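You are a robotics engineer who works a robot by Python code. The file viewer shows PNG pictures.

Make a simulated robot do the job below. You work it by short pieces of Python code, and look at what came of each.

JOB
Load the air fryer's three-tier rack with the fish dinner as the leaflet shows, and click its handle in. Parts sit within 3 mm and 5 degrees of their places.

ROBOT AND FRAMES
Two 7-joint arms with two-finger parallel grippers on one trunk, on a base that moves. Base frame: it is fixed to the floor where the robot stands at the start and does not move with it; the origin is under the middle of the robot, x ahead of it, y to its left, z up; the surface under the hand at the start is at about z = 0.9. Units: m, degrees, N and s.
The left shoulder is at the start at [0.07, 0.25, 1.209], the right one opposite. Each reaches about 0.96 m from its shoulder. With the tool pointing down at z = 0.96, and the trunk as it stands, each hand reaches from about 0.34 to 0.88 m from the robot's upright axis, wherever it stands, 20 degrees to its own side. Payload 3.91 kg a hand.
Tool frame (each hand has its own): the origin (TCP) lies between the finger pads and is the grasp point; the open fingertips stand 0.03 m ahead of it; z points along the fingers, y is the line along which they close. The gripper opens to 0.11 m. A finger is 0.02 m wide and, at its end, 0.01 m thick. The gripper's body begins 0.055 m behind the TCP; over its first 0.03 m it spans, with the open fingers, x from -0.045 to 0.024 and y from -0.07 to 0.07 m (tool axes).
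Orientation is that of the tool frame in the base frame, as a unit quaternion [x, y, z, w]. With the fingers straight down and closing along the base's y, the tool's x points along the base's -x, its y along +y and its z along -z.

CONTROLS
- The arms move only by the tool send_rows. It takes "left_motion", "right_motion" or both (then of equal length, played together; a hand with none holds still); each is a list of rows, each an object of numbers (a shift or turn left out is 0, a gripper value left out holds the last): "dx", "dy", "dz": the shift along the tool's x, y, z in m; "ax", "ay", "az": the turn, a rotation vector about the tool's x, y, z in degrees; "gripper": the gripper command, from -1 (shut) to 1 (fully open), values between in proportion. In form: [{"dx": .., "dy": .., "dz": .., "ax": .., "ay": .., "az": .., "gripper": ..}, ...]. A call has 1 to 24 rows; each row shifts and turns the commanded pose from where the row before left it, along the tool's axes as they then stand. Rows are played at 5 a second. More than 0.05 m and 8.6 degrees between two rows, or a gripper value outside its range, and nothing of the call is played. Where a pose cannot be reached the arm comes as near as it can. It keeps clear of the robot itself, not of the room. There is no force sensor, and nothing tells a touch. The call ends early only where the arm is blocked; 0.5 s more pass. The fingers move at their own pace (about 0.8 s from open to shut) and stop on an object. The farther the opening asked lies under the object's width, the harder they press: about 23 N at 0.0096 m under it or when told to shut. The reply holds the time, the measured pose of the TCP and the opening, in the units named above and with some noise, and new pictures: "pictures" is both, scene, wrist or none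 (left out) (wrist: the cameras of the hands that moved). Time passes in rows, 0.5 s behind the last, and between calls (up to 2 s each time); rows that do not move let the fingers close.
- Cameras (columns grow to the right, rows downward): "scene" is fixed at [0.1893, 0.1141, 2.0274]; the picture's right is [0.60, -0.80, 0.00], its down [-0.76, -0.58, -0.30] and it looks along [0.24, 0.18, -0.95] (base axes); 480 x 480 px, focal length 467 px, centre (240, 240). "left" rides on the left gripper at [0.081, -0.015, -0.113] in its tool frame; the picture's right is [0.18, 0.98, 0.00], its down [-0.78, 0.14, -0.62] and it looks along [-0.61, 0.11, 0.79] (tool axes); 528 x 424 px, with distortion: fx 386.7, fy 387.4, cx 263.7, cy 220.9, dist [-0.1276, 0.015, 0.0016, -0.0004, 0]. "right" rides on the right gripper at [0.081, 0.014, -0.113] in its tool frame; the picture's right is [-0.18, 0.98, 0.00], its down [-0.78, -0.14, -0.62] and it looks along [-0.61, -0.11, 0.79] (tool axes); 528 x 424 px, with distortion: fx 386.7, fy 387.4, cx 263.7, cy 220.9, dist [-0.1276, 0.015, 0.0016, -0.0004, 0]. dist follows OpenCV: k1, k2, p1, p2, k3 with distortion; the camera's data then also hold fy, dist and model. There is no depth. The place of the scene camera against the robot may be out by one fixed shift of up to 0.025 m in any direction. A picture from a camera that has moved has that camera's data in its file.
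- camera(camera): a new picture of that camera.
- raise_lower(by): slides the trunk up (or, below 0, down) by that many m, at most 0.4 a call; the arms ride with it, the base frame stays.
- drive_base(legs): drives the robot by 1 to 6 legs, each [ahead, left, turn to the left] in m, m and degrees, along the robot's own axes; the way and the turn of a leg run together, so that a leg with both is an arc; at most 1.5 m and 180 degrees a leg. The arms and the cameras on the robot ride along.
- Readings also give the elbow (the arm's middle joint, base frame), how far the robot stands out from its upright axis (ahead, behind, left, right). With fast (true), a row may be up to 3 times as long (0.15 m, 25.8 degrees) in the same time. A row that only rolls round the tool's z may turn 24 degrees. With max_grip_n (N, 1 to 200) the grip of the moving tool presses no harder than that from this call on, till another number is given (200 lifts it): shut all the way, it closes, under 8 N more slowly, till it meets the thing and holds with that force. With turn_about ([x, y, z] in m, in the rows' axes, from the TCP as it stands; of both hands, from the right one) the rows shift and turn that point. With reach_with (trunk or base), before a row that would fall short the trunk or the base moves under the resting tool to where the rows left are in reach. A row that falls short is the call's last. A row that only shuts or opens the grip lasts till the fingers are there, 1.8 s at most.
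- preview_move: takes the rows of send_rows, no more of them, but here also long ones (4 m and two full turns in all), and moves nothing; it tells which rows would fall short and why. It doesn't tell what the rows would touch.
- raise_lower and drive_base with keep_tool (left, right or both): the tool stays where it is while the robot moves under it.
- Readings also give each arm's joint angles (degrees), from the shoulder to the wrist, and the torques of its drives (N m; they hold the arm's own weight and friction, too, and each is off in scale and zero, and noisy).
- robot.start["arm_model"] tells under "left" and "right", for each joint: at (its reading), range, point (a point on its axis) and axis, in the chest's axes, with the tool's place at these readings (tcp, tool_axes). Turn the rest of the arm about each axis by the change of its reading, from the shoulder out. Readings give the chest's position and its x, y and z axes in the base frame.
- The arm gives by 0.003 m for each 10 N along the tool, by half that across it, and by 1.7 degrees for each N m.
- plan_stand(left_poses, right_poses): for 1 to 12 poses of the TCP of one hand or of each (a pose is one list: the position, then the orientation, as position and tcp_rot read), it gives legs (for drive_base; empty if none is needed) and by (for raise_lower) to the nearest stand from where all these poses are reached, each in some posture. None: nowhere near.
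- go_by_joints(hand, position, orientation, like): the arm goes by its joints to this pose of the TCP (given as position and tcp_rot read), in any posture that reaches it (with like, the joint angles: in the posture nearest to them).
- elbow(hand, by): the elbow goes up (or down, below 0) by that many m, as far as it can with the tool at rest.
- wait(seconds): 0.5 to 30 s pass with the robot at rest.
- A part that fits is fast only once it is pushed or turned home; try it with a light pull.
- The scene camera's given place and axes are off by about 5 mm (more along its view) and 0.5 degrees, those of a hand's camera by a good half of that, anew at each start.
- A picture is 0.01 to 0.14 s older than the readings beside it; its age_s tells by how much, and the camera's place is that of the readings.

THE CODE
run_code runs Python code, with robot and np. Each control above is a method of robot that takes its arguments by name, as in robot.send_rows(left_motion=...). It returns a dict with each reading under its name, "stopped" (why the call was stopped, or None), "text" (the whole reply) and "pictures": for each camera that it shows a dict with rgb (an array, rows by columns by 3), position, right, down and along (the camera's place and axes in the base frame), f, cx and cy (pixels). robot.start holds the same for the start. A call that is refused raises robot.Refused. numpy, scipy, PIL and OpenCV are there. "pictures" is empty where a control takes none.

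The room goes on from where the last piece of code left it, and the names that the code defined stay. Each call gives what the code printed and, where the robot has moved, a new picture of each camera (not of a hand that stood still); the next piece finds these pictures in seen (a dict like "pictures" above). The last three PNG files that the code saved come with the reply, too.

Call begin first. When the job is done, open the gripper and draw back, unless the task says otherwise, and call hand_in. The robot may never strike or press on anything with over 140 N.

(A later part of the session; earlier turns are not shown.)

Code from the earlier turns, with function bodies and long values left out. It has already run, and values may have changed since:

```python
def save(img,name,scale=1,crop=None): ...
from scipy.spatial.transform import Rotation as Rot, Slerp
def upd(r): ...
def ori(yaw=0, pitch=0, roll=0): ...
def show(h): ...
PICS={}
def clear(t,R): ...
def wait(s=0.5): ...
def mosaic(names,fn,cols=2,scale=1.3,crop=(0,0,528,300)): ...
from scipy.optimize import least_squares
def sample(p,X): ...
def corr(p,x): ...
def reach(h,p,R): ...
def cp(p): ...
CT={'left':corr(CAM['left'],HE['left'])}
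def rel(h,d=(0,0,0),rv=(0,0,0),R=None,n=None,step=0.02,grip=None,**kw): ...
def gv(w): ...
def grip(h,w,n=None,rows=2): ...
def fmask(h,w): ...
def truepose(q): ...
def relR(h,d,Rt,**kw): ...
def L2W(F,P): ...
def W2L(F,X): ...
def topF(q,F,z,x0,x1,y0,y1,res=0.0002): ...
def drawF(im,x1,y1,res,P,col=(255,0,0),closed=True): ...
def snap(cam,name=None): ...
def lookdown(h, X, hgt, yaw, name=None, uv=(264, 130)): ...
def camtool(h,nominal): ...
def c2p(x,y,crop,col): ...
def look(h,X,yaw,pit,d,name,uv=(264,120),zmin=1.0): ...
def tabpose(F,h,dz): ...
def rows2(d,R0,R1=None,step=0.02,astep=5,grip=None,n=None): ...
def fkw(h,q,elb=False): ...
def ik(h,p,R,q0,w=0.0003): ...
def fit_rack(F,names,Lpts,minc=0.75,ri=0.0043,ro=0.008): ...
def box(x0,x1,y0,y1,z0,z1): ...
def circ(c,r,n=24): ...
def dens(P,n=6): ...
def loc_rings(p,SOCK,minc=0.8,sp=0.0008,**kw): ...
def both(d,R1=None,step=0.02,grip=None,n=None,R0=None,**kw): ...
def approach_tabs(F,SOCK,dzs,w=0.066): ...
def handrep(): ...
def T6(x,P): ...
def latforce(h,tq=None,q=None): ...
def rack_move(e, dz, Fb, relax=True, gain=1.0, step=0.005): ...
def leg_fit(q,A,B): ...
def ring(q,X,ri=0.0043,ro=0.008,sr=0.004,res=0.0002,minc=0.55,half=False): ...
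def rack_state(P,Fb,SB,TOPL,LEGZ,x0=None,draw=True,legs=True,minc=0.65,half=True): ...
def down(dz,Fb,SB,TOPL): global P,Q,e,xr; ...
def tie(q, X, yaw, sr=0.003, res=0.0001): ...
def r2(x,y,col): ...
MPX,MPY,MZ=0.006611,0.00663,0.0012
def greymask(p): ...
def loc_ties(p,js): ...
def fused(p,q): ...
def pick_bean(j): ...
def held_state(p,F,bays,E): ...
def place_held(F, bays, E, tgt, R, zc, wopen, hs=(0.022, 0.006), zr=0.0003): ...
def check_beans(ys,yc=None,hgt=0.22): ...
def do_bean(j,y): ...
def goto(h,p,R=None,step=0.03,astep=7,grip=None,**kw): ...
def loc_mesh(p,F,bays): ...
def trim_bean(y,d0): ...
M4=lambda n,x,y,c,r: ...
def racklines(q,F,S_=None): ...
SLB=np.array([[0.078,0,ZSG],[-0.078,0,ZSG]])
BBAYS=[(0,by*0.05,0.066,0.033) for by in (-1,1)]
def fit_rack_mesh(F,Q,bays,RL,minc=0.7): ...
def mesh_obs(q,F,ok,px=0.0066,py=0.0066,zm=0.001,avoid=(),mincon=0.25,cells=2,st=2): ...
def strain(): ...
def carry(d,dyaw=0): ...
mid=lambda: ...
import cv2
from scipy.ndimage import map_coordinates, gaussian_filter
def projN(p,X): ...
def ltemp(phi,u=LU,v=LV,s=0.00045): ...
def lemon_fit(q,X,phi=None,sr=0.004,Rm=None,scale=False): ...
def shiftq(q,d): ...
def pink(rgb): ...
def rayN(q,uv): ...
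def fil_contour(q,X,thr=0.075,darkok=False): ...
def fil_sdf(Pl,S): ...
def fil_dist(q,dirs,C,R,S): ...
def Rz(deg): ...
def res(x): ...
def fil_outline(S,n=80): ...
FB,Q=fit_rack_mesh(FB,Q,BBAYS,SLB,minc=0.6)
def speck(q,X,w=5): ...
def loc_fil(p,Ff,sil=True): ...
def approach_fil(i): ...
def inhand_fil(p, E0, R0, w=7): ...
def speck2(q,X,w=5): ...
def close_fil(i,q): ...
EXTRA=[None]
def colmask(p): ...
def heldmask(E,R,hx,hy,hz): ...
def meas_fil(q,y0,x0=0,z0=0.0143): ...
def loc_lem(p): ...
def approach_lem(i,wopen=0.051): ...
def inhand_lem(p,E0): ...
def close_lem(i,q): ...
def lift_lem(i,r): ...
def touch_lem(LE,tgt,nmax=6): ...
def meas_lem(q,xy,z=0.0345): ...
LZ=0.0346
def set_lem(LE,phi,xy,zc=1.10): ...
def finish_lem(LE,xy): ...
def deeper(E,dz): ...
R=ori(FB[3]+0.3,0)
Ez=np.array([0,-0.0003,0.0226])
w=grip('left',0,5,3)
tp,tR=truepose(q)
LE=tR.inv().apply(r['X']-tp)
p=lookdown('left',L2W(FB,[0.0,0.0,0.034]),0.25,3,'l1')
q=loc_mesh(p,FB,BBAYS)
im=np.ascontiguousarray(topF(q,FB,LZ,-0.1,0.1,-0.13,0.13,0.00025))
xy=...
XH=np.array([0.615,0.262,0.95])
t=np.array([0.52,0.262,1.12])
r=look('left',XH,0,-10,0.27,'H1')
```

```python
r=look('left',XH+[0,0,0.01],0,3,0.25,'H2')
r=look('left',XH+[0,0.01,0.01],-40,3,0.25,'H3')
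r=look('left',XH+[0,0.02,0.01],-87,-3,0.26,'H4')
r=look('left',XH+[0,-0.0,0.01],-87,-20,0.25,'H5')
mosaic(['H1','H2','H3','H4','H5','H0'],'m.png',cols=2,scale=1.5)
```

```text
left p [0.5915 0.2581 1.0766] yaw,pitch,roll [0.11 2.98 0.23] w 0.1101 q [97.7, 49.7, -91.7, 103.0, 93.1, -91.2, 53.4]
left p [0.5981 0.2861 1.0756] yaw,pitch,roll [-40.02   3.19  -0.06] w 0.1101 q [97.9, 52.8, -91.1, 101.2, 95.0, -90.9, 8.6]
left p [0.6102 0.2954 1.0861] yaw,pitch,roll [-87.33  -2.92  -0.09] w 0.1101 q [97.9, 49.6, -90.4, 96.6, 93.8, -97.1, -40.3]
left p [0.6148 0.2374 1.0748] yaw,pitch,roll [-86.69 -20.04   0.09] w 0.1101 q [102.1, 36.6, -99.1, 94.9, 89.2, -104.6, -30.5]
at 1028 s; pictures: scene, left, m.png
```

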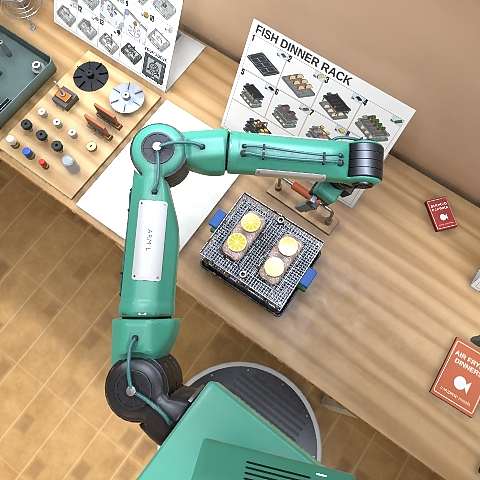

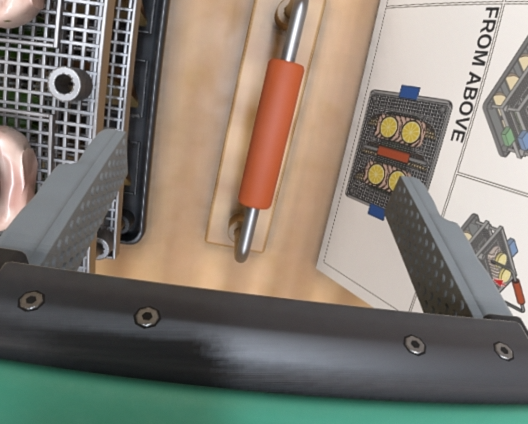

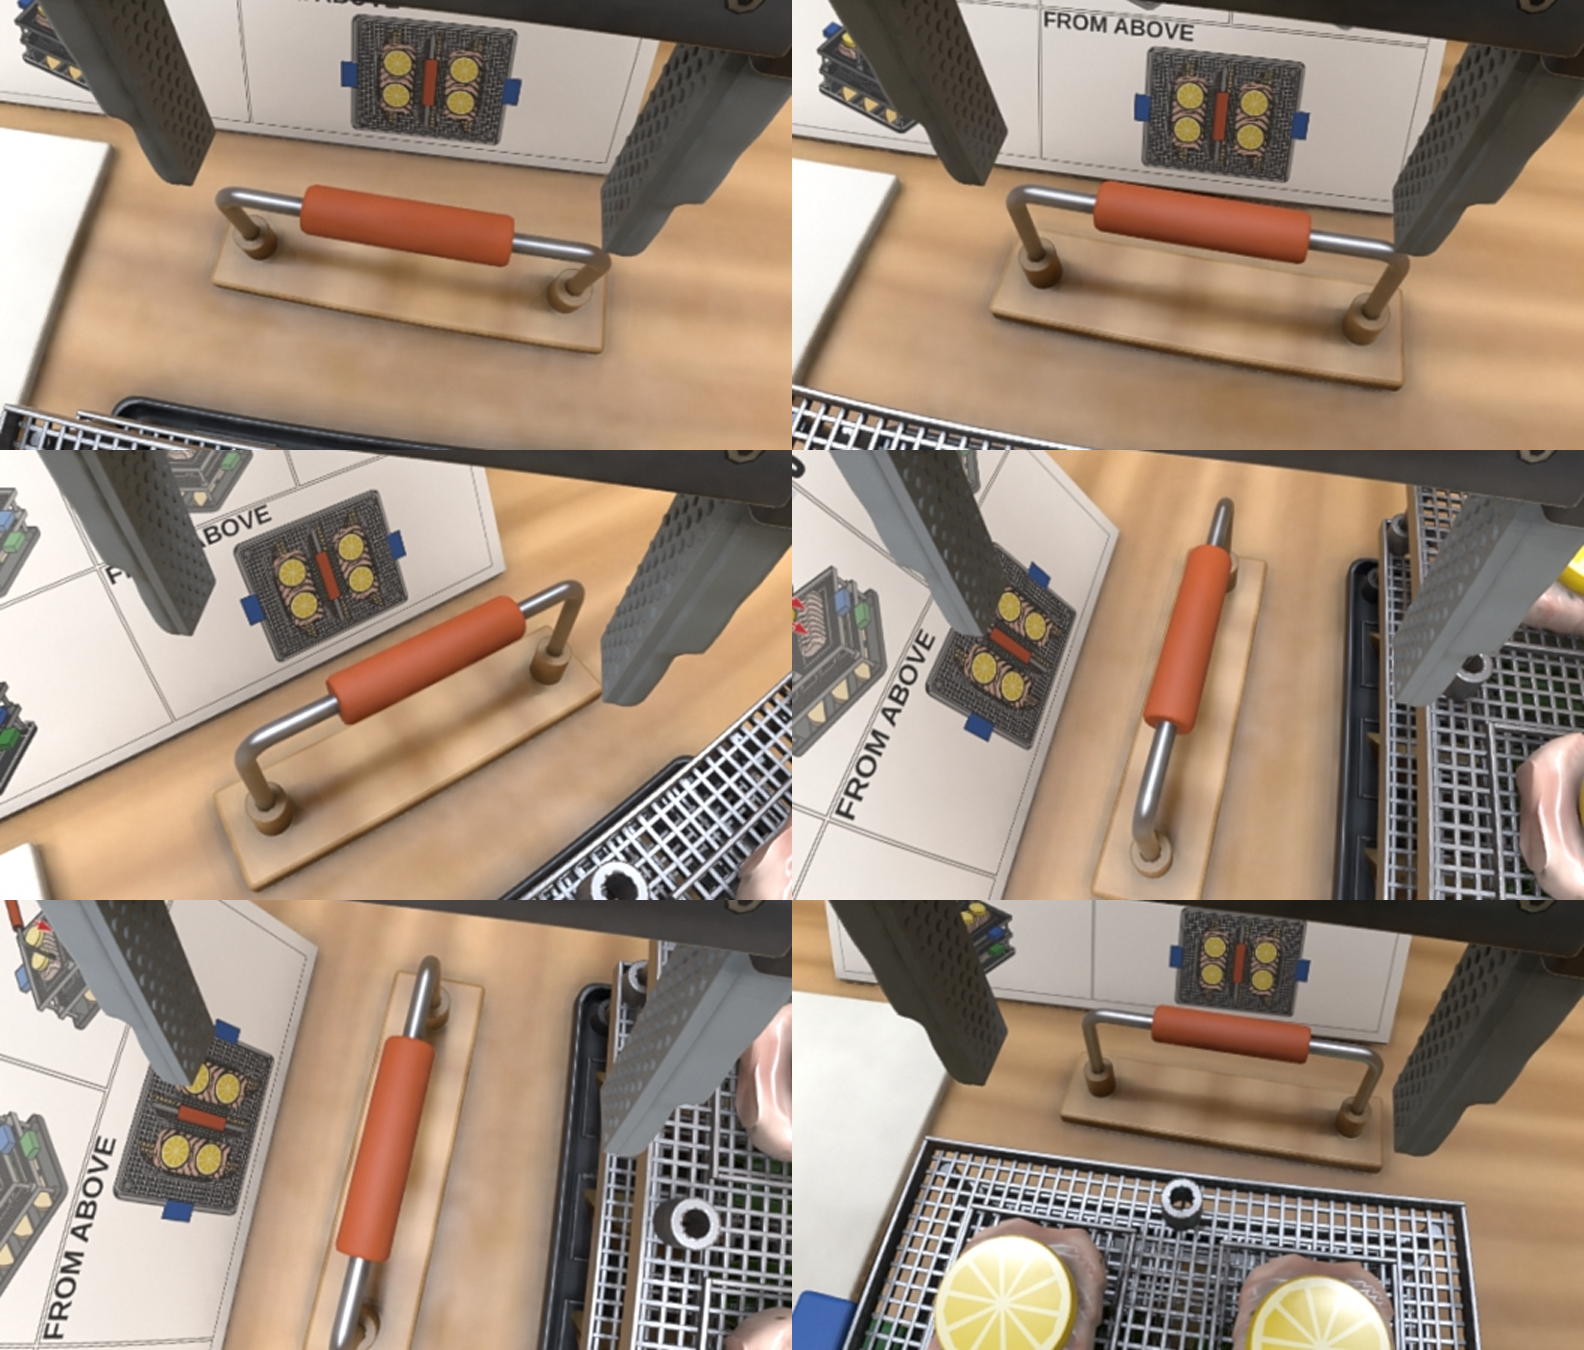

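```python
def orange_contour(q,X):
    rgb=cv2.GaussianBlur(q['rgb'],(0,0),0.6).astype(float)
    s_=(rgb[...,0]-rgb[...,1])/(rgb[...,0]+rgb[...,1]+10)
    m=(s_>0.235).astype(np.uint8)
    m=cv2.morphologyEx(m,cv2.MORPH_CLOSE,np.ones((3,3),np.uint8))
    cs,_=cv2.findContours(m,cv2.RETR_EXTERNAL,cv2.CHAIN_APPROX_NONE)
    uv=projN(q,np.array([X]))[0]
    c=max(cs,key=lambda c:cv2.pointPolygonTest(c,(float(uv[0]),float(uv[1])),True)+ (0 if len(c)>80 else -1e3))[:,0,:].astype(float)
    cs_=np.c_[gaussian_filter(c[:,0],2,mode='wrap'),gaussian_filter(c[:,1],2,mode='wrap')]
    t=np.roll(cs_,-1,0)-np.roll(cs_,1,0); nn=np.c_[t[:,1],-t[:,0]]; nn/=np.linalg.norm(nn,axis=1,keepdims=True)+1e-9
    if np.mean(np.sum(nn*(cs_-cs_.mean(0)),1))<0: nn=-nn
    keep=(c[:,0]>3)&(c[:,0]<524)&(c[:,1]>3)
    return (c+0.5*nn)[keep]
def cyl_sdf(P,hl,r,rr=0.002):
    a=np.abs(P[...,0])-(hl-rr); b=np.hypot(P[...,1],P[...,2])-(r-rr)
    return np.hypot(np.maximum(a,0),np.maximum(b,0))+np.minimum(np.maximum(a,b),0)-rr
def ray_sdf(q,dirs,C,R,f,span=0.06):
    o=(np.array(q['position'])-C)@R; d=dirs@R
    t0=-(d@o); ts=t0[:,None]+np.linspace(-span,span,61)[None]
    v=f(o+ts[...,None]*d[:,None,:]); tb=ts[np.arange(len(d)),v.argmin(1)]
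    ts=tb[:,None]+np.linspace(-span/30,span/30,41)[None]
    return f(o+ts[...,None]*d[:,None,:]).min(1)
HN=['H0','H1','H2','H3','H4','H5']; QH={n:cp(n) for n in HN}
HO={n:orange_contour(QH[n],[0.615,0.262,0.965])[::2] for n in HN}; HD={n:rayN(QH[n],HO[n]) for n in HN}
def res(x):
    R=Rot.from_euler('zy',[x[3],0],degrees=True).as_matrix()@Rot.from_euler('y',x[4],degrees=True).as_matrix()
    out=[]
    for k,n in enumerate(HN):
        q=shiftq(QH[n],x[7+3*k:10+3*k])
        out.append(ray_sdf(q,HD[n],x[:3],R,lambda P:cyl_sdf(P,x[5],x[6]))/0.001)
    return np.r_[np.concatenate(out),x[7:]/0.0007]
x0=np.r_[0.615,0.262,0.965,90,0,0.04,0.01,np.zeros(18)]
s=least_squares(res,x0,x_scale=np.r_[.001,.001,.001,1,1,np.full(20,.001)],loss='soft_l1'); x=s.x
print(np.round(x[:7],4),(x[7:].reshape(-1,3)*1000).round(1),np.median(np.abs(s.fun)),np.percentile(np.abs(s.fun),95))
HC=x[:3].copy(); HYAW=x[3]; HL,HR=x[5],x[6]
QH={n:shiftq(QH[n],x[7+3*k:10+3*k]) for k,n in enumerate(HN)}
U=np.array([np.cos(np.radians(HYAW)),np.sin(np.radians(HYAW)),0])
ims=[]
for n in ['H2','H3','H0']:
    g=np.arange(0.1,-0.1,-0.0002); zz=np.arange(0.02,-0.08,-0.0002)
    P=HC+g[None,:,None]*U+zz[:,None,None]*np.array([0,0,1.])
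    im=np.ascontiguousarray(np.nan_to_num(sample(QH[n],P)).astype(np.uint8))
    for a in (0.078,-0.078,0): cv2.line(im,(int((0.1-a)/0.0002),0),(int((0.1-a)/0.0002),499),(0,0,255),1)
    for z in np.arange(0,-0.08,-0.01): cv2.line(im,(0,int((0.02-z)/0.0002)),(999,int((0.02-z)/0.0002)),(0,160,0),1)
    ims.append(im)
save(np.vstack(ims),'m.png')
```

```text
[ 0.6196  0.2579  0.9878 89.7746 -0.0247  0.0396  0.0096] [[ 0.4 -0.2  0.5]
 [ 0.2  0.3  0. ]
 [ 0.1  0.2 -1.2]
 [-0.2  1.  -0.2]
 [-0.3 -0.4  0.2]
 [-0.2 -0.6  0.2]] 0.18617346622901326 0.6319187018039369
at 1028 s; pictures: m.png
```

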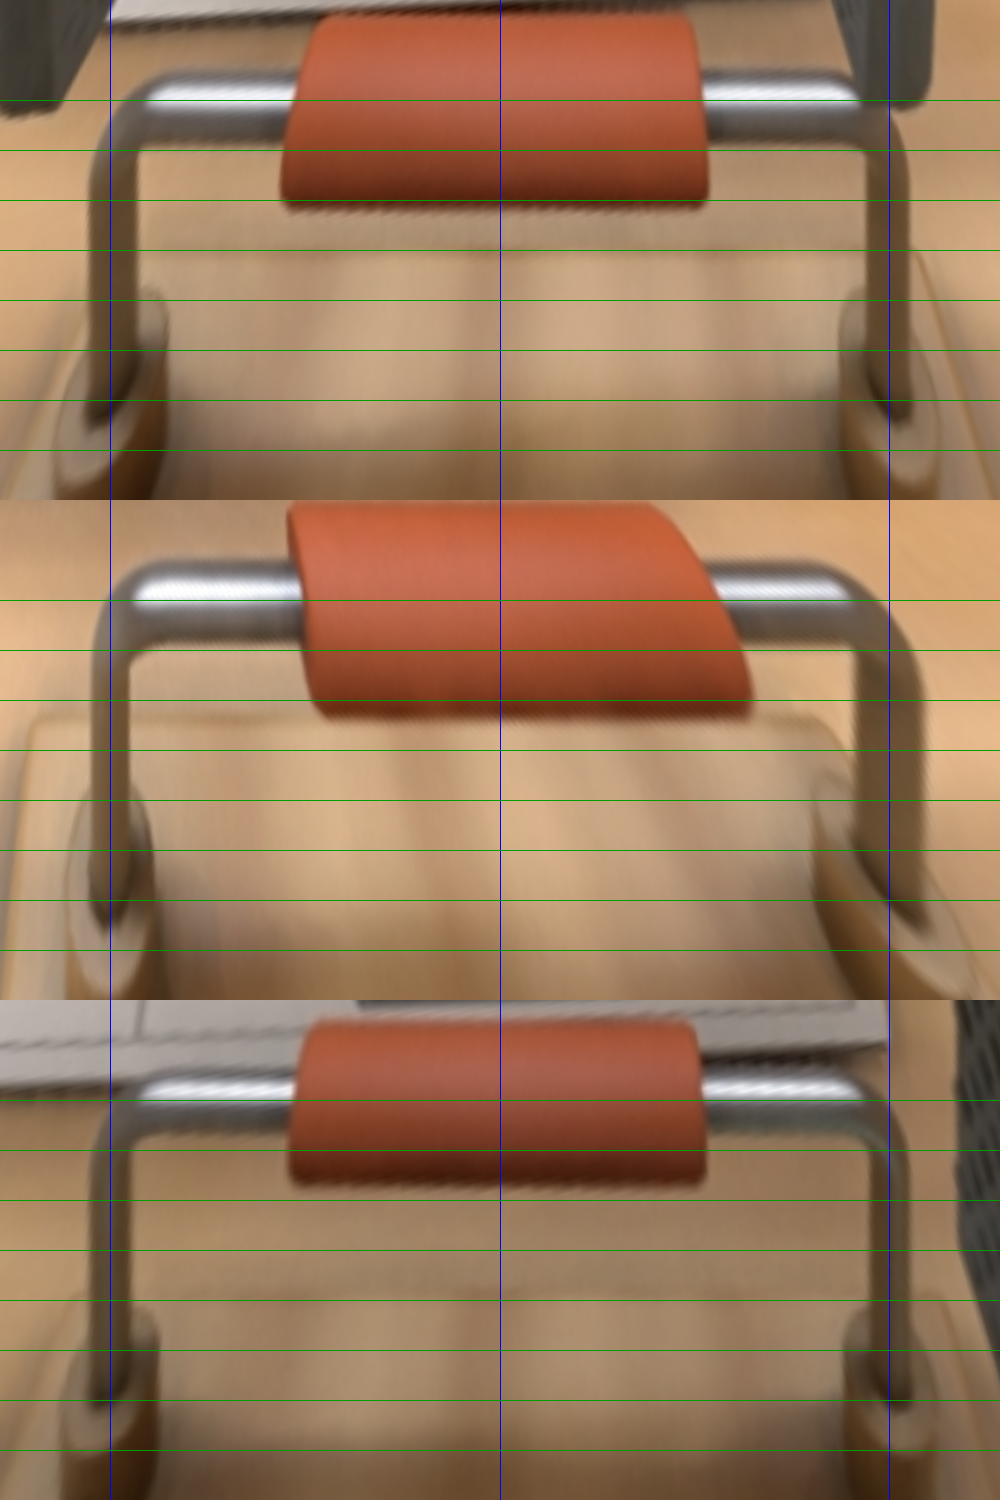

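```python
RH=Rz(HYAW)
def loc_handle(p):
    q0=cp(p); c=orange_contour(q0,HC+[0,0.02,0.008])[::2]
    fm=cv2.erode(fmask(p['hand'],p['width']),np.ones((5,5),np.uint8)); ci=np.round(c).astype(int); c=c[fm[ci[:,1],ci[:,0]]>0]
    def rs(x):
        q=corr(q0,x); return np.r_[ray_sdf(q,rayN(q,c),HC,RH,lambda P:cyl_sdf(P,HL,HR))/0.001,x[:3]/0.0008,x[3:]/0.001]
    s=least_squares(rs,np.zeros(6),x_scale=0.001,loss='soft_l1'); q=corr(q0,s.x)
    q['info']=f'n {len(c)} med {np.median(np.abs(s.fun[:-6])):.2f} shift {(s.x[:3]*1000).round(1)}'; return q
RG=ori(HYAW-180,0); c_=HC+[0,0,0.003]
print(clear(c_,RG), clear(c_+[0,0,0.05],RG))
t=c_+[0,0,0.085]; assert reach('left',t,RG)
goto('left',t,RG,grip=gv(0.045))
for dz in (0.045,0.015,0,0,None):
    p=snap('left'); q=loc_handle(p); tp,tR=truepose(q); print(q['info'],'| at',((tp-c_)*1000).round(1),((p['tcp'][0]-c_)*1000).round(1),p['tq'],p['width'],np.degrees((tR*RG.inv()).as_rotvec()).round(2))
    if dz is None: break
    d=c_+[0,0,dz]-tp
    if np.abs(d).max()<0.0006: break
    if dz>0.01: relR('left',d,RG,step=0.01)
    else: rel('left',d*[0.8,0.8,1],step=0.008)
    wait()
```

```text
(np.float64(0.016748415842993195), np.float64(0.9608059724622484)) (np.float64(0.04195599473233354), np.float64(1.0108059724622485))
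n 173 med 0.15 shift [ 1.2  0.5 -0.5] | at [ 1.6 -0.6 84.1] [ 0.6 -0.6 84.8] [21.15, -1.34, 9.76, -0.01, -0.11, -0.12, 0.07] 0.0819 [ 0.09 -0.19 -0.19]
n 200 med 0.18 shift [ 0.6 -0.6  0. ] | at [-1.2  1.7 44.2] [-0.9  0.8 44.8] [20.65, -1.22, 10.09, -0.13, -0.09, -0.14, 0.04] 0.045 [0.08 0.31 0.24]
n 229 med 0.15 shift [ 0.7 -0.3  0.1] | at [-0.7 -0.5 15.7] [-1.9 -0.5 16.5] [20.57, -1.11, 10.05, 0.26, -0.07, -0.14, 0.04] 0.045 [-0.37  0.15 -0.29]
n 212 med 0.12 shift [ 0.7 -1.  -0.1] | at [-0.2  0.7 -0.6] [-0.8  0.1  1.5] [21.22, -0.64, 9.86, 0.27, -0.08, -0.18, 0.05] 0.045 [-0.2   0.1  -0.28]
n 216 med 0.12 shift [ 0.9 -0.5 -0. ] | at [ 0.7 -0.4 -0.4] [ 0.3 -0.5  0.4] [20.66, -0.51, 9.9, 0.33, -0.1, -0.13, 0.03] 0.045 [-0.29  0.16 -0.19]
at 1037 s; pictures: scene, left
```

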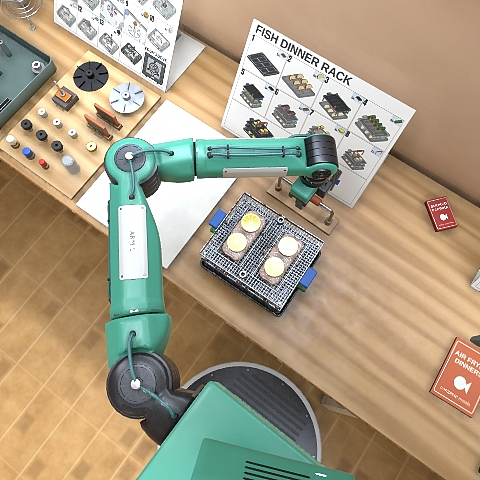

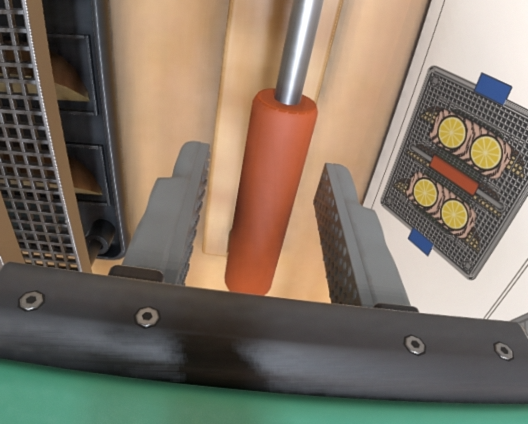

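```python
rel('left',(-0.0005,0,0)); wait()
w=grip('left',0,10,3); wait(); print(w); w=grip('left',0,30,2); wait(); pH0=snap('left'); print(pH0['width'],pH0['tq']); show('left')
assert 0.016<pH0['width']<0.022
for dz in (0.004,0.006,0.008):
    rel('left',(0,0,dz),n=3); wait(); p=snap('left'); print(p['width'],p['tq']); show('left')
save(np.hstack([pH0['rgb'][:300][::-1,::-1],p['rgb'][:300][::-1,::-1]]),'m.png',scale=1.5)
```

```text
0.0198
0.0194 [20.74, -0.41, 9.67, 0.24, -0.03, -0.28, 0.05]
left p [0.6191 0.2579 0.992 ] yaw,pitch,roll [-90.57   0.    -0.16] w 0.0194 q [91.7, 46.3, -95.1, 96.1, 90.7, -85.9, -40.8]
0.0194 [21.39, -1.37, 10.48, 0.19, -0.05, -0.09, 0.02]
left p [0.6182 0.2559 0.9951] yaw,pitch,roll [-90.57   0.    -0.16] w 0.0194 q [91.9, 46.3, -94.9, 96.2, 91.0, -86.4, -40.6]
0.0194 [20.99, -0.87, 10.23, 0.2, -0.09, -0.2, 0.06]
left p [0.6185 0.2555 1.0014] yaw,pitch,roll [-90.57   0.    -0.16] w 0.0194 q [92.3, 46.4, -94.5, 96.3, 91.3, -86.9, -40.7]
0.0194 [21.28, -0.97, 10.26, 0.33, -0.11, -0.13, 0.06]
left p [0.6182 0.2561 1.0086] yaw,pitch,roll [-90.57   0.    -0.16] w 0.0194 q [92.8, 46.4, -94.1, 96.3, 91.7, -87.6, -40.7]
at 1046 s; pictures: scene, left, m.png
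```

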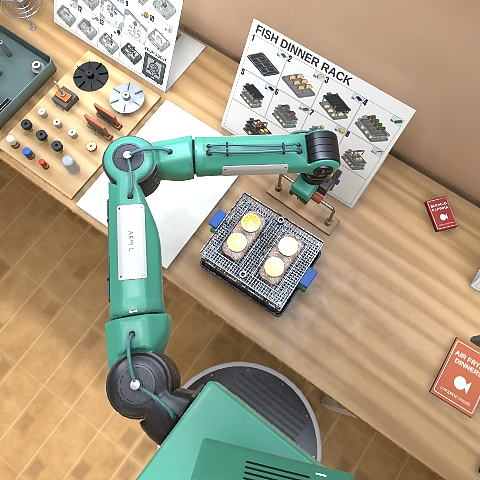

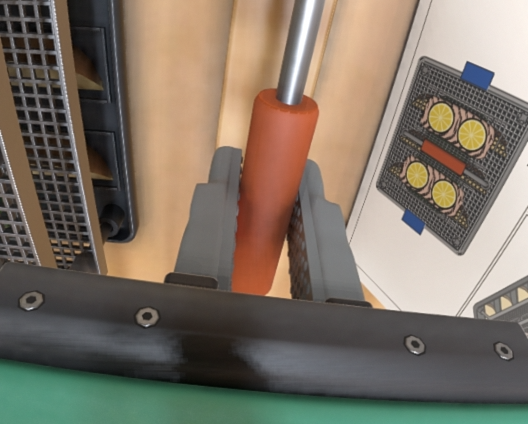

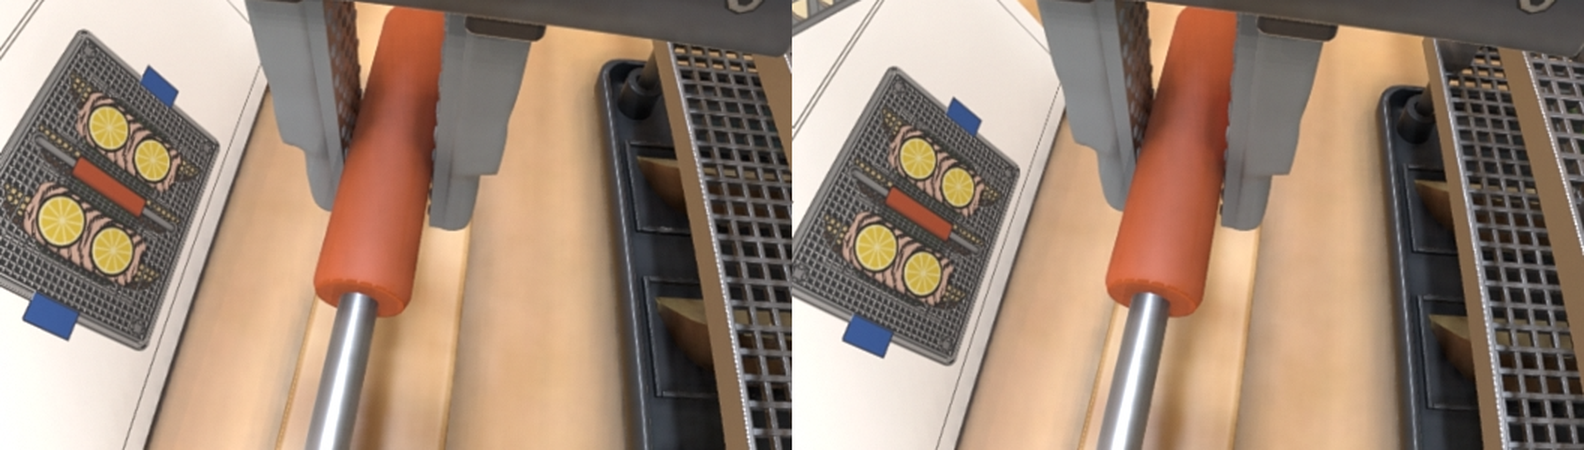

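```python
rel('left',(0,0,0.02),n=4); wait()
goto('left',[0.615,0.257,1.14],RG,step=0.02)
goto('left',[0.50,0.26,1.14],RG,step=0.02)
RHd=ori(FB[3],0); t=L2W(FB,[0,0,0.125]); assert reach('left',t+[0,0,0.014],RHd)
goto('left',t+[0,0,0.014],RHd,step=0.02,astep=5)
goto('left',t,RHd,step=0.01)
p=snap('left','HL0'); q=loc_mesh(p,FB,BBAYS); print(q['info'],p['width']); show('left'); show('right')
```

```text
mesh 35 med 0.42 shift [ 0.1 -0.5  0.5] 0.0194
left p [0.4391 0.2592 1.1249] yaw,pitch,roll [2.52 0.01 0.46] w 0.0194 q [109.5, 60.7, -94.2, 127.1, 105.0, -94.7, 69.3]
right p [ 0.5504 -0.1982  1.1296] yaw,pitch,roll [90.16  0.16  0.32] w 0.0659 q [93.6, 44.0, -78.0, 106.7, 97.0, -103.1, -26.3]
at 1057 s; pictures: scene, left
```

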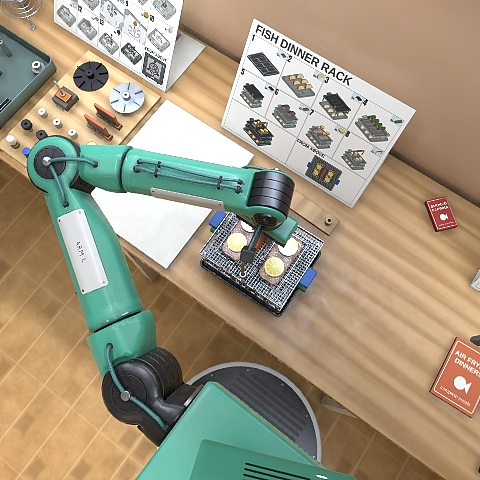

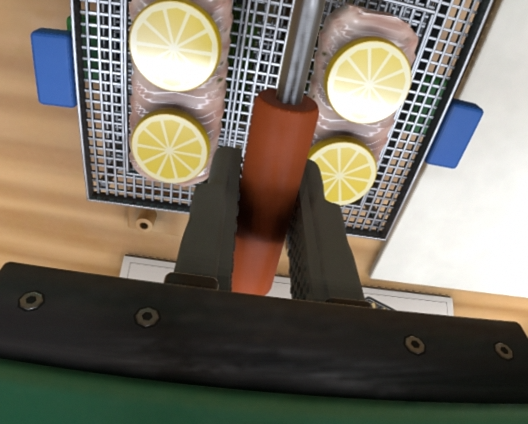

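```python
def viewpose(h,X,yaw,pit,d,uv=(264,120)):
    R=ori(yaw,pit); rt=rayN(CT[h],[uv])[0]
    cam=np.array(X)-d*R.apply(rt); return cam-R.apply(CT[h]['position']),R
def handpts(t,R,w=0.11):
    P=[[x,s_*y,z] for x in (-.01,.01) for s_ in (-1,1) for y in (w/2,w/2+0.02) for z in (0.03,0,-0.03)]
    P+=[[x,y,z] for x in np.linspace(-.05,.03,4) for y in np.linspace(-.075,.075,7) for z in (-.055,-0.08,-0.11)]
    P+=[[x,y,z] for x in np.linspace(-.06,.11,6) for y in np.linspace(-.07,.07,5) for z in (-0.14,-0.18,-0.22,-0.26)]
    return t+R.apply(np.array(P))
from scipy.spatial.distance import cdist
LP=np.vstack([handpts(L2W(FB,[0,0,z]),RHd,0.02) for z in (0.125,0.10,0.075)])
for yaw,pit,d,X in [(92.8,35,0.30,[0,0,0.03]),(92.8,40,0.28,[0,0,0.03]),(92.8,45,0.28,[0,0,0.03]),(45,40,0.30,[-0.03,0,0.03]),(45,40,0.26,[-0.06,0,0.03]),(30,40,0.26,[-0.07,0,0.03]),(60,40,0.28,[-0.03,0,0.03])]:
    t,R=viewpose('right',L2W(FB,X),yaw,pit,d); P=handpts(t,R)
    print(yaw,pit,d,W2L(FB,t).round(3),'gap',cdist(P,LP).min().round(3),'zmin',P[:,2].min().round(3),reach('right',t,R))
```

```text
92.8 35 0.3 [-0.005 -0.123  0.142] gap 0.023 zmin 1.112 True
92.8 40 0.28 [-0.004 -0.114  0.122] gap 0.028 zmin 1.093 True
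92.8 45 0.28 [-0.004 -0.122  0.111] gap 0.038 zmin 1.084 True
45 40 0.3 [-0.131 -0.085  0.131] gap 0.025 zmin 1.102 True
45 40 0.26 [-0.133 -0.063  0.113] gap 0.027 zmin 1.084 True
right hand would fall short: row 9 (row 9: the arm would meet the robot's body; short by 0.033 m and 5.0 degrees; the last pose is in reach with the trunk moved by -0.2 m; with reach_with the robot looks for a place from which the rows are in reach)
30 40 0.26 [-0.157 -0.042  0.113] gap 0.038 zmin 1.084 False
60 40 0.28 [-0.095 -0.094  0.122] gap 0.021 zmin 1.093 True
at 1057 s; pictures: scene
```

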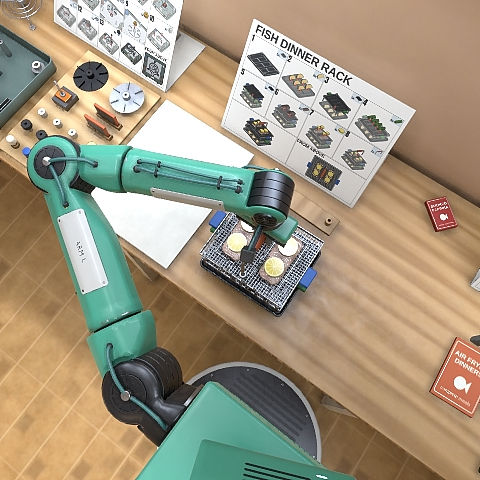

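```python
tV,RV=viewpose('right',L2W(FB,[0,0,0.035]),92.8,45,0.285)
assert reach('right',tV+[0,-0.08,0.01],RV)
goto('right',tV+[0,-0.08,0.01],RV,grip=1)
goto('right',tV,RV,step=0.015); show('right')
pr=snap('right','HR0'); pl=snap('left','HL1')
save(pr['rgb'][:300][::-1,::-1],'m.png',scale=3)
```

```text
right p [0.4432 0.1359 1.1172] yaw,pitch,roll [92.6  45.33 -0.12] w 0.1101 q [79.7, 17.9, -72.4, 114.1, 85.2, -61.7, 1.6]
at 1063 s; pictures: scene, right, m.png
```

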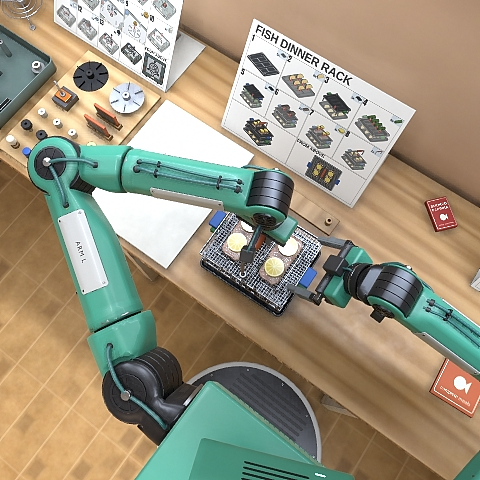

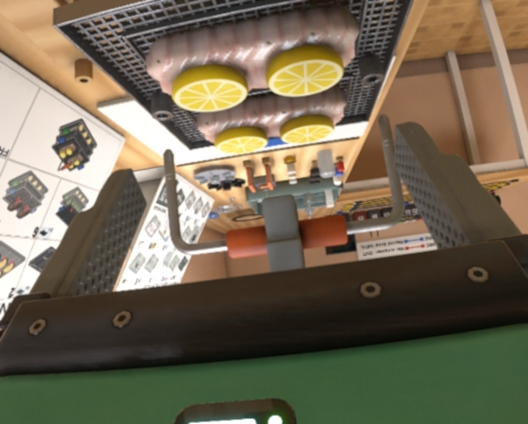

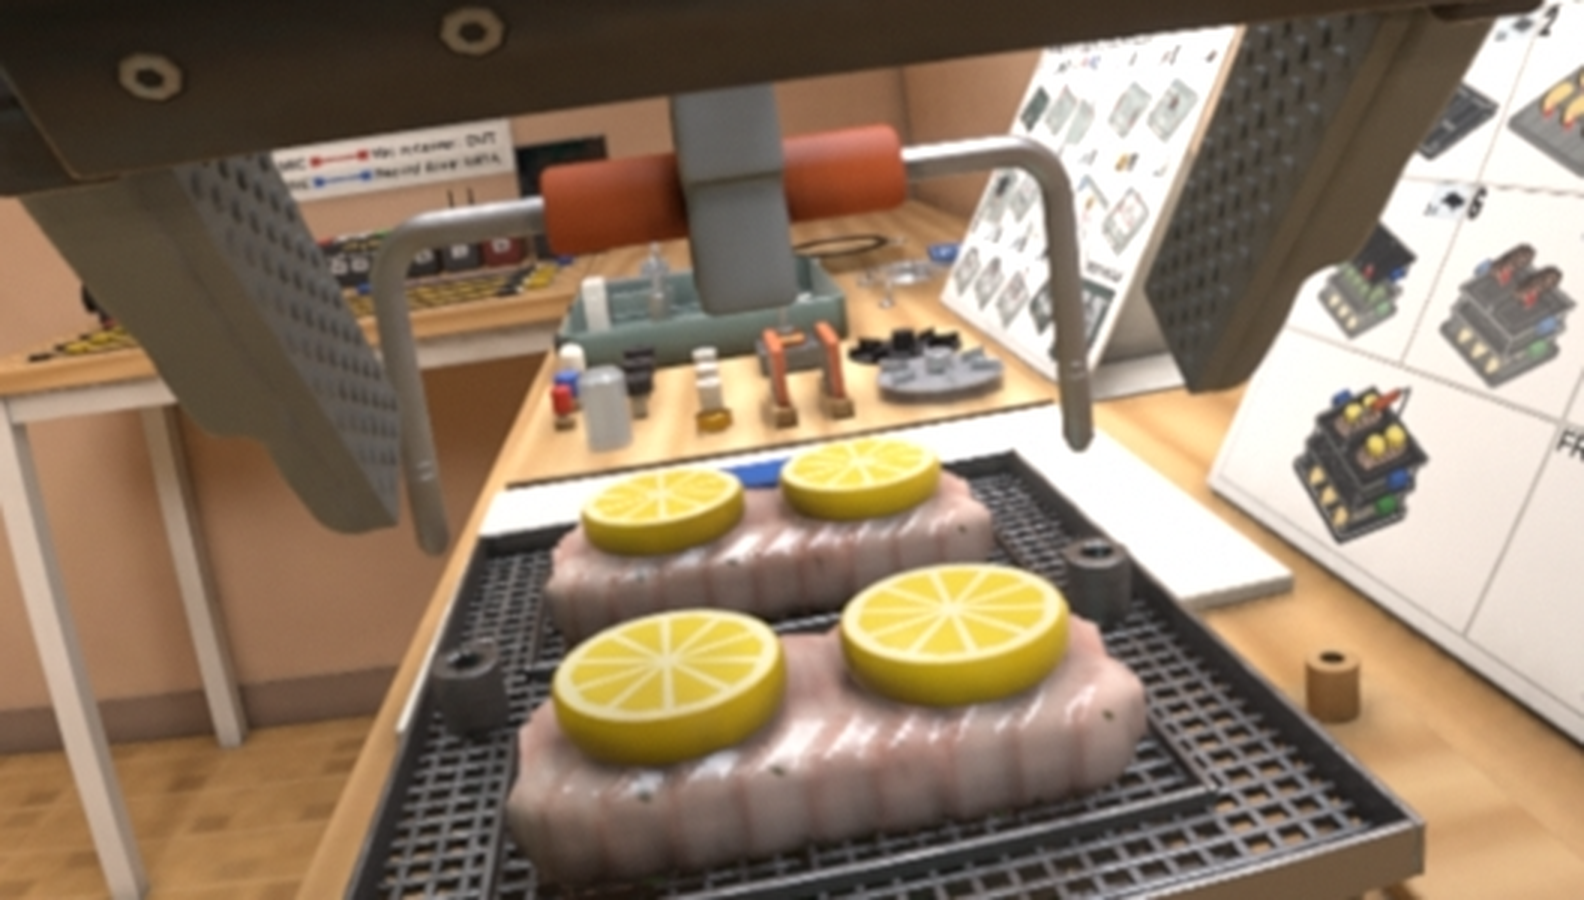

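```python
tV2,RV2=viewpose('right',L2W(FB,[-0.05,0,0.04]),50,44,0.28); P=handpts(tV2,RV2)
print(W2L(FB,tV2).round(3),cdist(P,LP).min().round(3),reach('right',tV2,RV2))
mid_t,mid_R=viewpose('right',L2W(FB,[-0.025,0,0.04]),71,44,0.32); print(cdist(handpts(mid_t,mid_R),LP).min().round(3),reach('right',mid_t,mid_R))
assert cdist(P,LP).min()>0.03
goto('right',mid_t,mid_R,step=0.015,astep=5)
assert reach('right',tV2,RV2)
goto('right',tV2,RV2,step=0.015,astep=5); show('right')
pr2=snap('right','HR1'); pl=snap('left','HL2'); show('left')
save(pr2['rgb'][:300][::-1,::-1],'m.png',scale=3)
```

```text
[-0.135 -0.086  0.124] 0.036 True
0.063 True
right p [0.3085 0.1678 1.1253] yaw,pitch,roll [50.39 43.72 -0.34] w 0.1101 q [89.0, -3.8, -79.7, 131.5, 52.3, -93.3, 80.8]
left p [0.4394 0.2611 1.1245] yaw,pitch,roll [ 2.64 -0.11  0.23] w 0.0194 q [109.7, 60.5, -94.1, 127.0, 105.3, -94.9, 69.4]
at 1067 s; pictures: scene, right, m.png
```

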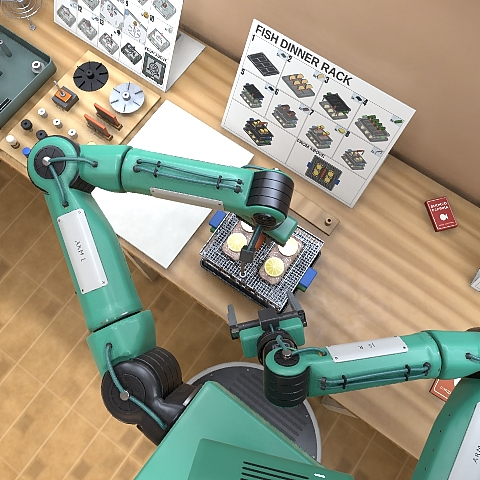

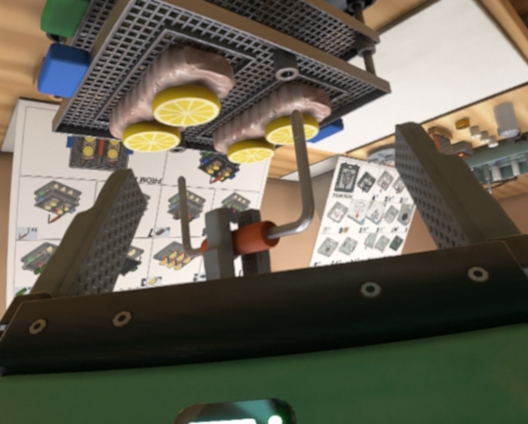

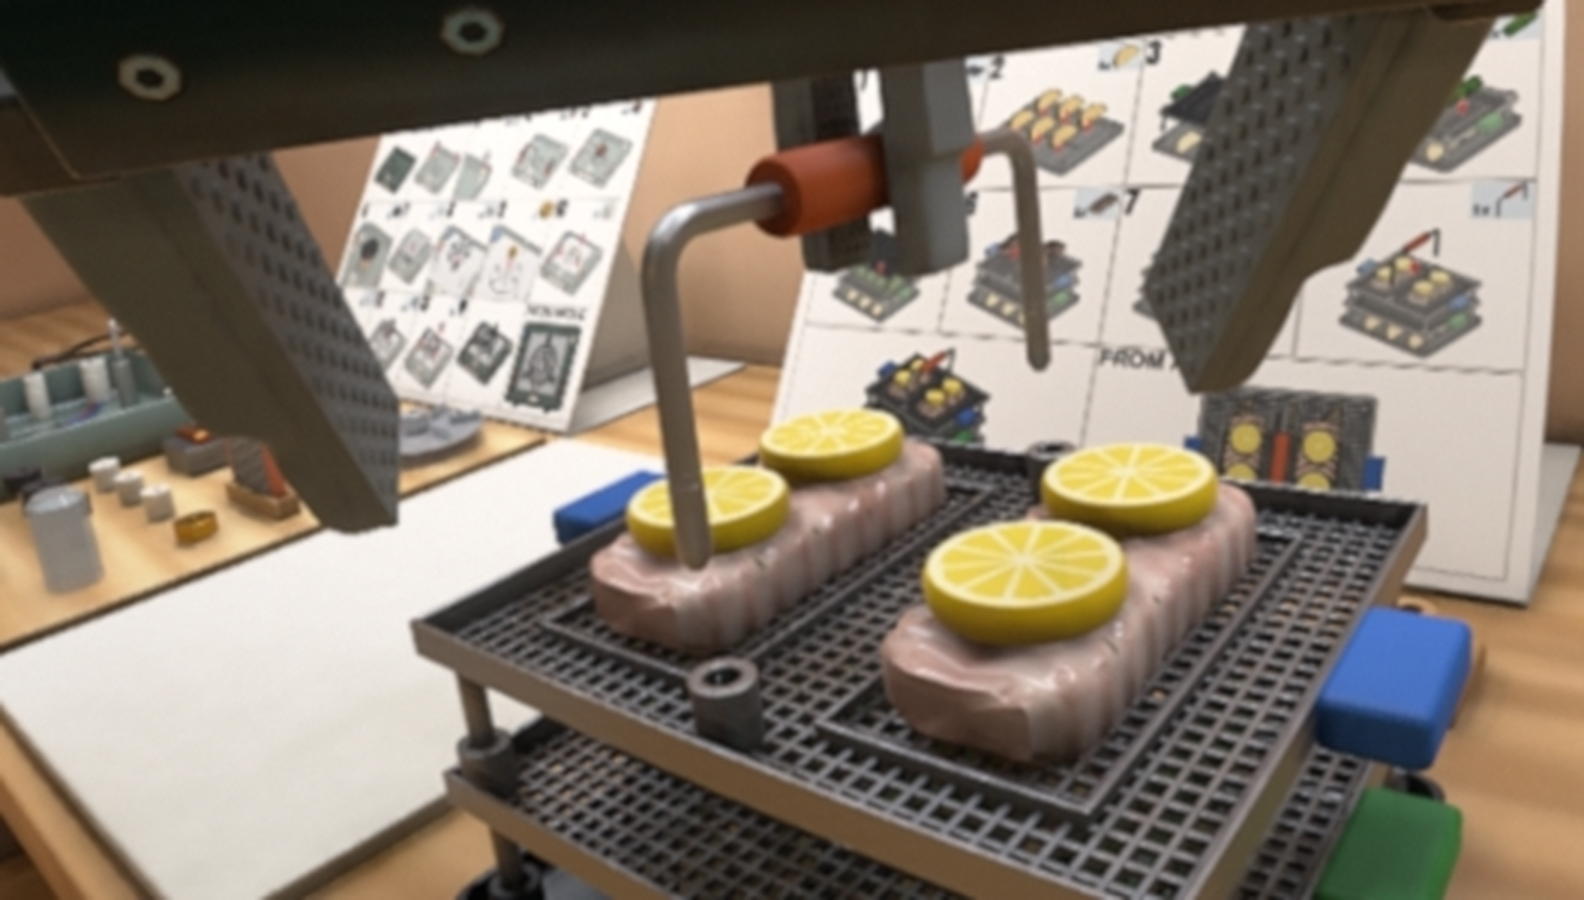

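```python
LR=np.array([[0.0284,0.0505,LZ],[0.0288,-0.0498,LZ],[-0.0278,0.0503,LZ],[-0.0283,-0.0501,LZ]]); LRphi=np.array([-0.5,-2.4,-0.2,-0.2])+FB[3]+18
def lem_obs(q,minc=0.6):
    O=[]
    for i in range(4):
        X=L2W(FB,LR[i]); uv=projN(q,X[None])[0]
        if not(10<uv[0]<518 and 10<uv[1]<280): continue
        r=lemon_fit(q,X,phi=LRphi[i],sr=0.004 if q['hand']=='right' else 0.002)
        if r['c']>minc and r['fr']>0.5: O.append((i,r['uv'],r['c']))
    return O
NM=['l1','HL2','HR0','HR1']; Q0={n:cp(n) for n in NM}
EXTRA[0]=None
OB=[];OF=[]
for n in NM:
    for i,uv,c in lem_obs(Q0[n]): OB.append((n,i,uv)); print(n,i,uv.round(1),round(c,2),(uv-projN(Q0[n],L2W(FB,LR[i])[None])[0]).round(1))
    for X in L2W(FB,SLB):
        r=ring(Q0[n],X,minc=0.6,sr=0.006)
        if r is not None and not (n=='HL2'): OF.append((n,X,projN(Q0[n],r[0][None])[0])); print(n,'ring',(W2L(FB,r[0])*1000).round(1),round(r[1],2))
    if n in('l1','HL2'):
        q=loc_mesh(PICS[n],FB,BBAYS)
        for c,d_,uv in mesh_obs(q,FB,(fmask('left',q['width'])>0)&~colmask(PICS[n]),MPX,MPY,MZ,avoid=BBAYS,st=1)[::3]: OF.append((n,L2W(FB,c),uv))
def res(x):
    L=L2W(FB,x[:12].reshape(4,3)); C=x[12:].reshape(-1,6); Q={n:corr(Q0[n],C[k]) for k,n in enumerate(NM)}
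    return np.r_[np.concatenate([(projN(Q[n],L[i][None])[0]-uv)/0.2 for n,i,uv in OB]),np.concatenate([(projN(Q[n],X[None])[0]-uv)/0.35 for n,X,uv in OF]),C[:,:3].ravel()/0.0012,C[:,3:].ravel()/0.002]
s=least_squares(res,np.r_[LR.ravel(),np.zeros(24)],x_scale=0.001,loss='soft_l1'); x=s.x
LR=x[:12].reshape(4,3).copy(); print((LR*1000).round(2),(x[12:].reshape(-1,6)*1000).round(1),(s.fun[:2*len(OB)]*0.2).round(2))
QH2={n:corr(Q0[n],x[12:].reshape(-1,6)[k]) for k,n in enumerate(NM)}
def legview(q,sx,zr=(0.125,0.0),res=0.0002,hw=0.016):
    c=L2W(FB,[sx*0.078,0,0]); d=c-np.array(q['position']); d[2]=0; d/=np.linalg.norm(d); u=np.array([d[1],-d[0],0])
    g=np.arange(-hw,hw+1e-9,res); zz=np.arange(zr[0],zr[1],-res)
    P=c+g[None,:,None]*u+zz[:,None,None]*np.array([0,0,1.])
    return np.nan_to_num(sample(q,P)),g,zz,u
ims=[]
for n in ['HR0','HR1']:
    for sx in (-1,1):
        im,g,zz,u=legview(QH2[n],sx); im=np.ascontiguousarray(np.clip(im*1.3,0,255).astype(np.uint8))
        im=cv2.resize(im,None,fx=2,fy=2,interpolation=cv2.INTER_CUBIC)
        for a in(-0.0036,0,0.0036): cv2.line(im,(int((a+0.016)/0.0001),0),(int((a+0.016)/0.0001),1249),(0,0,255) if a else (255,0,0),1)
        for z in (0.017,0.05,0.06,0.07): cv2.line(im,(0,int((0.125-z)/0.0001)),(320,int((0.125-z)/0.0001)),(0,200,0),1)
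        ims.append(im)
save(np.hstack(ims),'m.png')
tp,tR=truepose(QH2['HL2']); print((W2L(FB,tp)*1000).round(1),np.degrees((tR*RHd.inv()).as_rotvec()).round(2))
```

```text
l1 0 [301.3 179.7] 0.9 [-0.8 -1.5]
l1 1 [147.6 156.8] 0.9 [-0.5 -1.6]
l1 2 [316.8  92.9] 0.71 [-0.9 -1.4]
l1 3 [157.6  65. ] 0.93 [-0.6 -1.3]
l1 ring [77.1 -0.6 17. ] 0.89
HL2 0 [338.  175.5] 0.92 [ 1.6 -0. ]
HL2 1 [167.8 150.3] 0.93 [1.7 0.2]
HL2 2 [367.7  84.2] 0.66 [1.5 0.3]
HR0 0 [241.4 145.6] 0.67 [ 1.4 -0.1]
HR0 1 [210.4  96.5] 0.84 [ 2.2 -0.1]
HR0 2 [307.1 134.7] 0.69 [ 1.4 -0.1]
HR0 3 [305.2  79.3] 0.85 [ 2.4 -0.1]
HR0 ring [-79.1   1.3  17. ] 0.72
HR1 0 [251.1 155.8] 0.64 [-0.  -1.5]
HR1 1 [151.6 142.3] 0.74 [-0.2 -1.8]
HR1 3 [186.3 112.8] 0.82 [-0.  -2.1]
HR1 ring [-79.6  -1.1  17. ] 0.88
[[ 28.43  50.58  34.17]
 [ 28.82 -49.8   34.23]
 [-27.75  50.32  34.27]
 [-28.41 -50.15  34.25]] [[ 0.3  1.  -0.4  0.1  0.6  0.1]
 [-0.3 -0.4  0.1 -0.6 -2.5  0.3]
 [-1.4 -0.1 -0.4  0.2  0.5 -0. ]
 [-0.3  0.7  0.6 -0.8  0.7 -0.6]] [-0.06 -0.    0.    0.08 -0.09  0.14  0.03 -0.13  0.02  0.05 -0.03 -0.06  0.06 -0.12  0.03 -0.05  0.01  0.01 -0.    0.07 -0.12 -0.    0.05  0.02
  0.03  0.01 -0.01  0.01]
[ -1.2   0.3 123.6] [ 0.19  0.14 -0.21]
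at 1067 s; pictures: m.png
```

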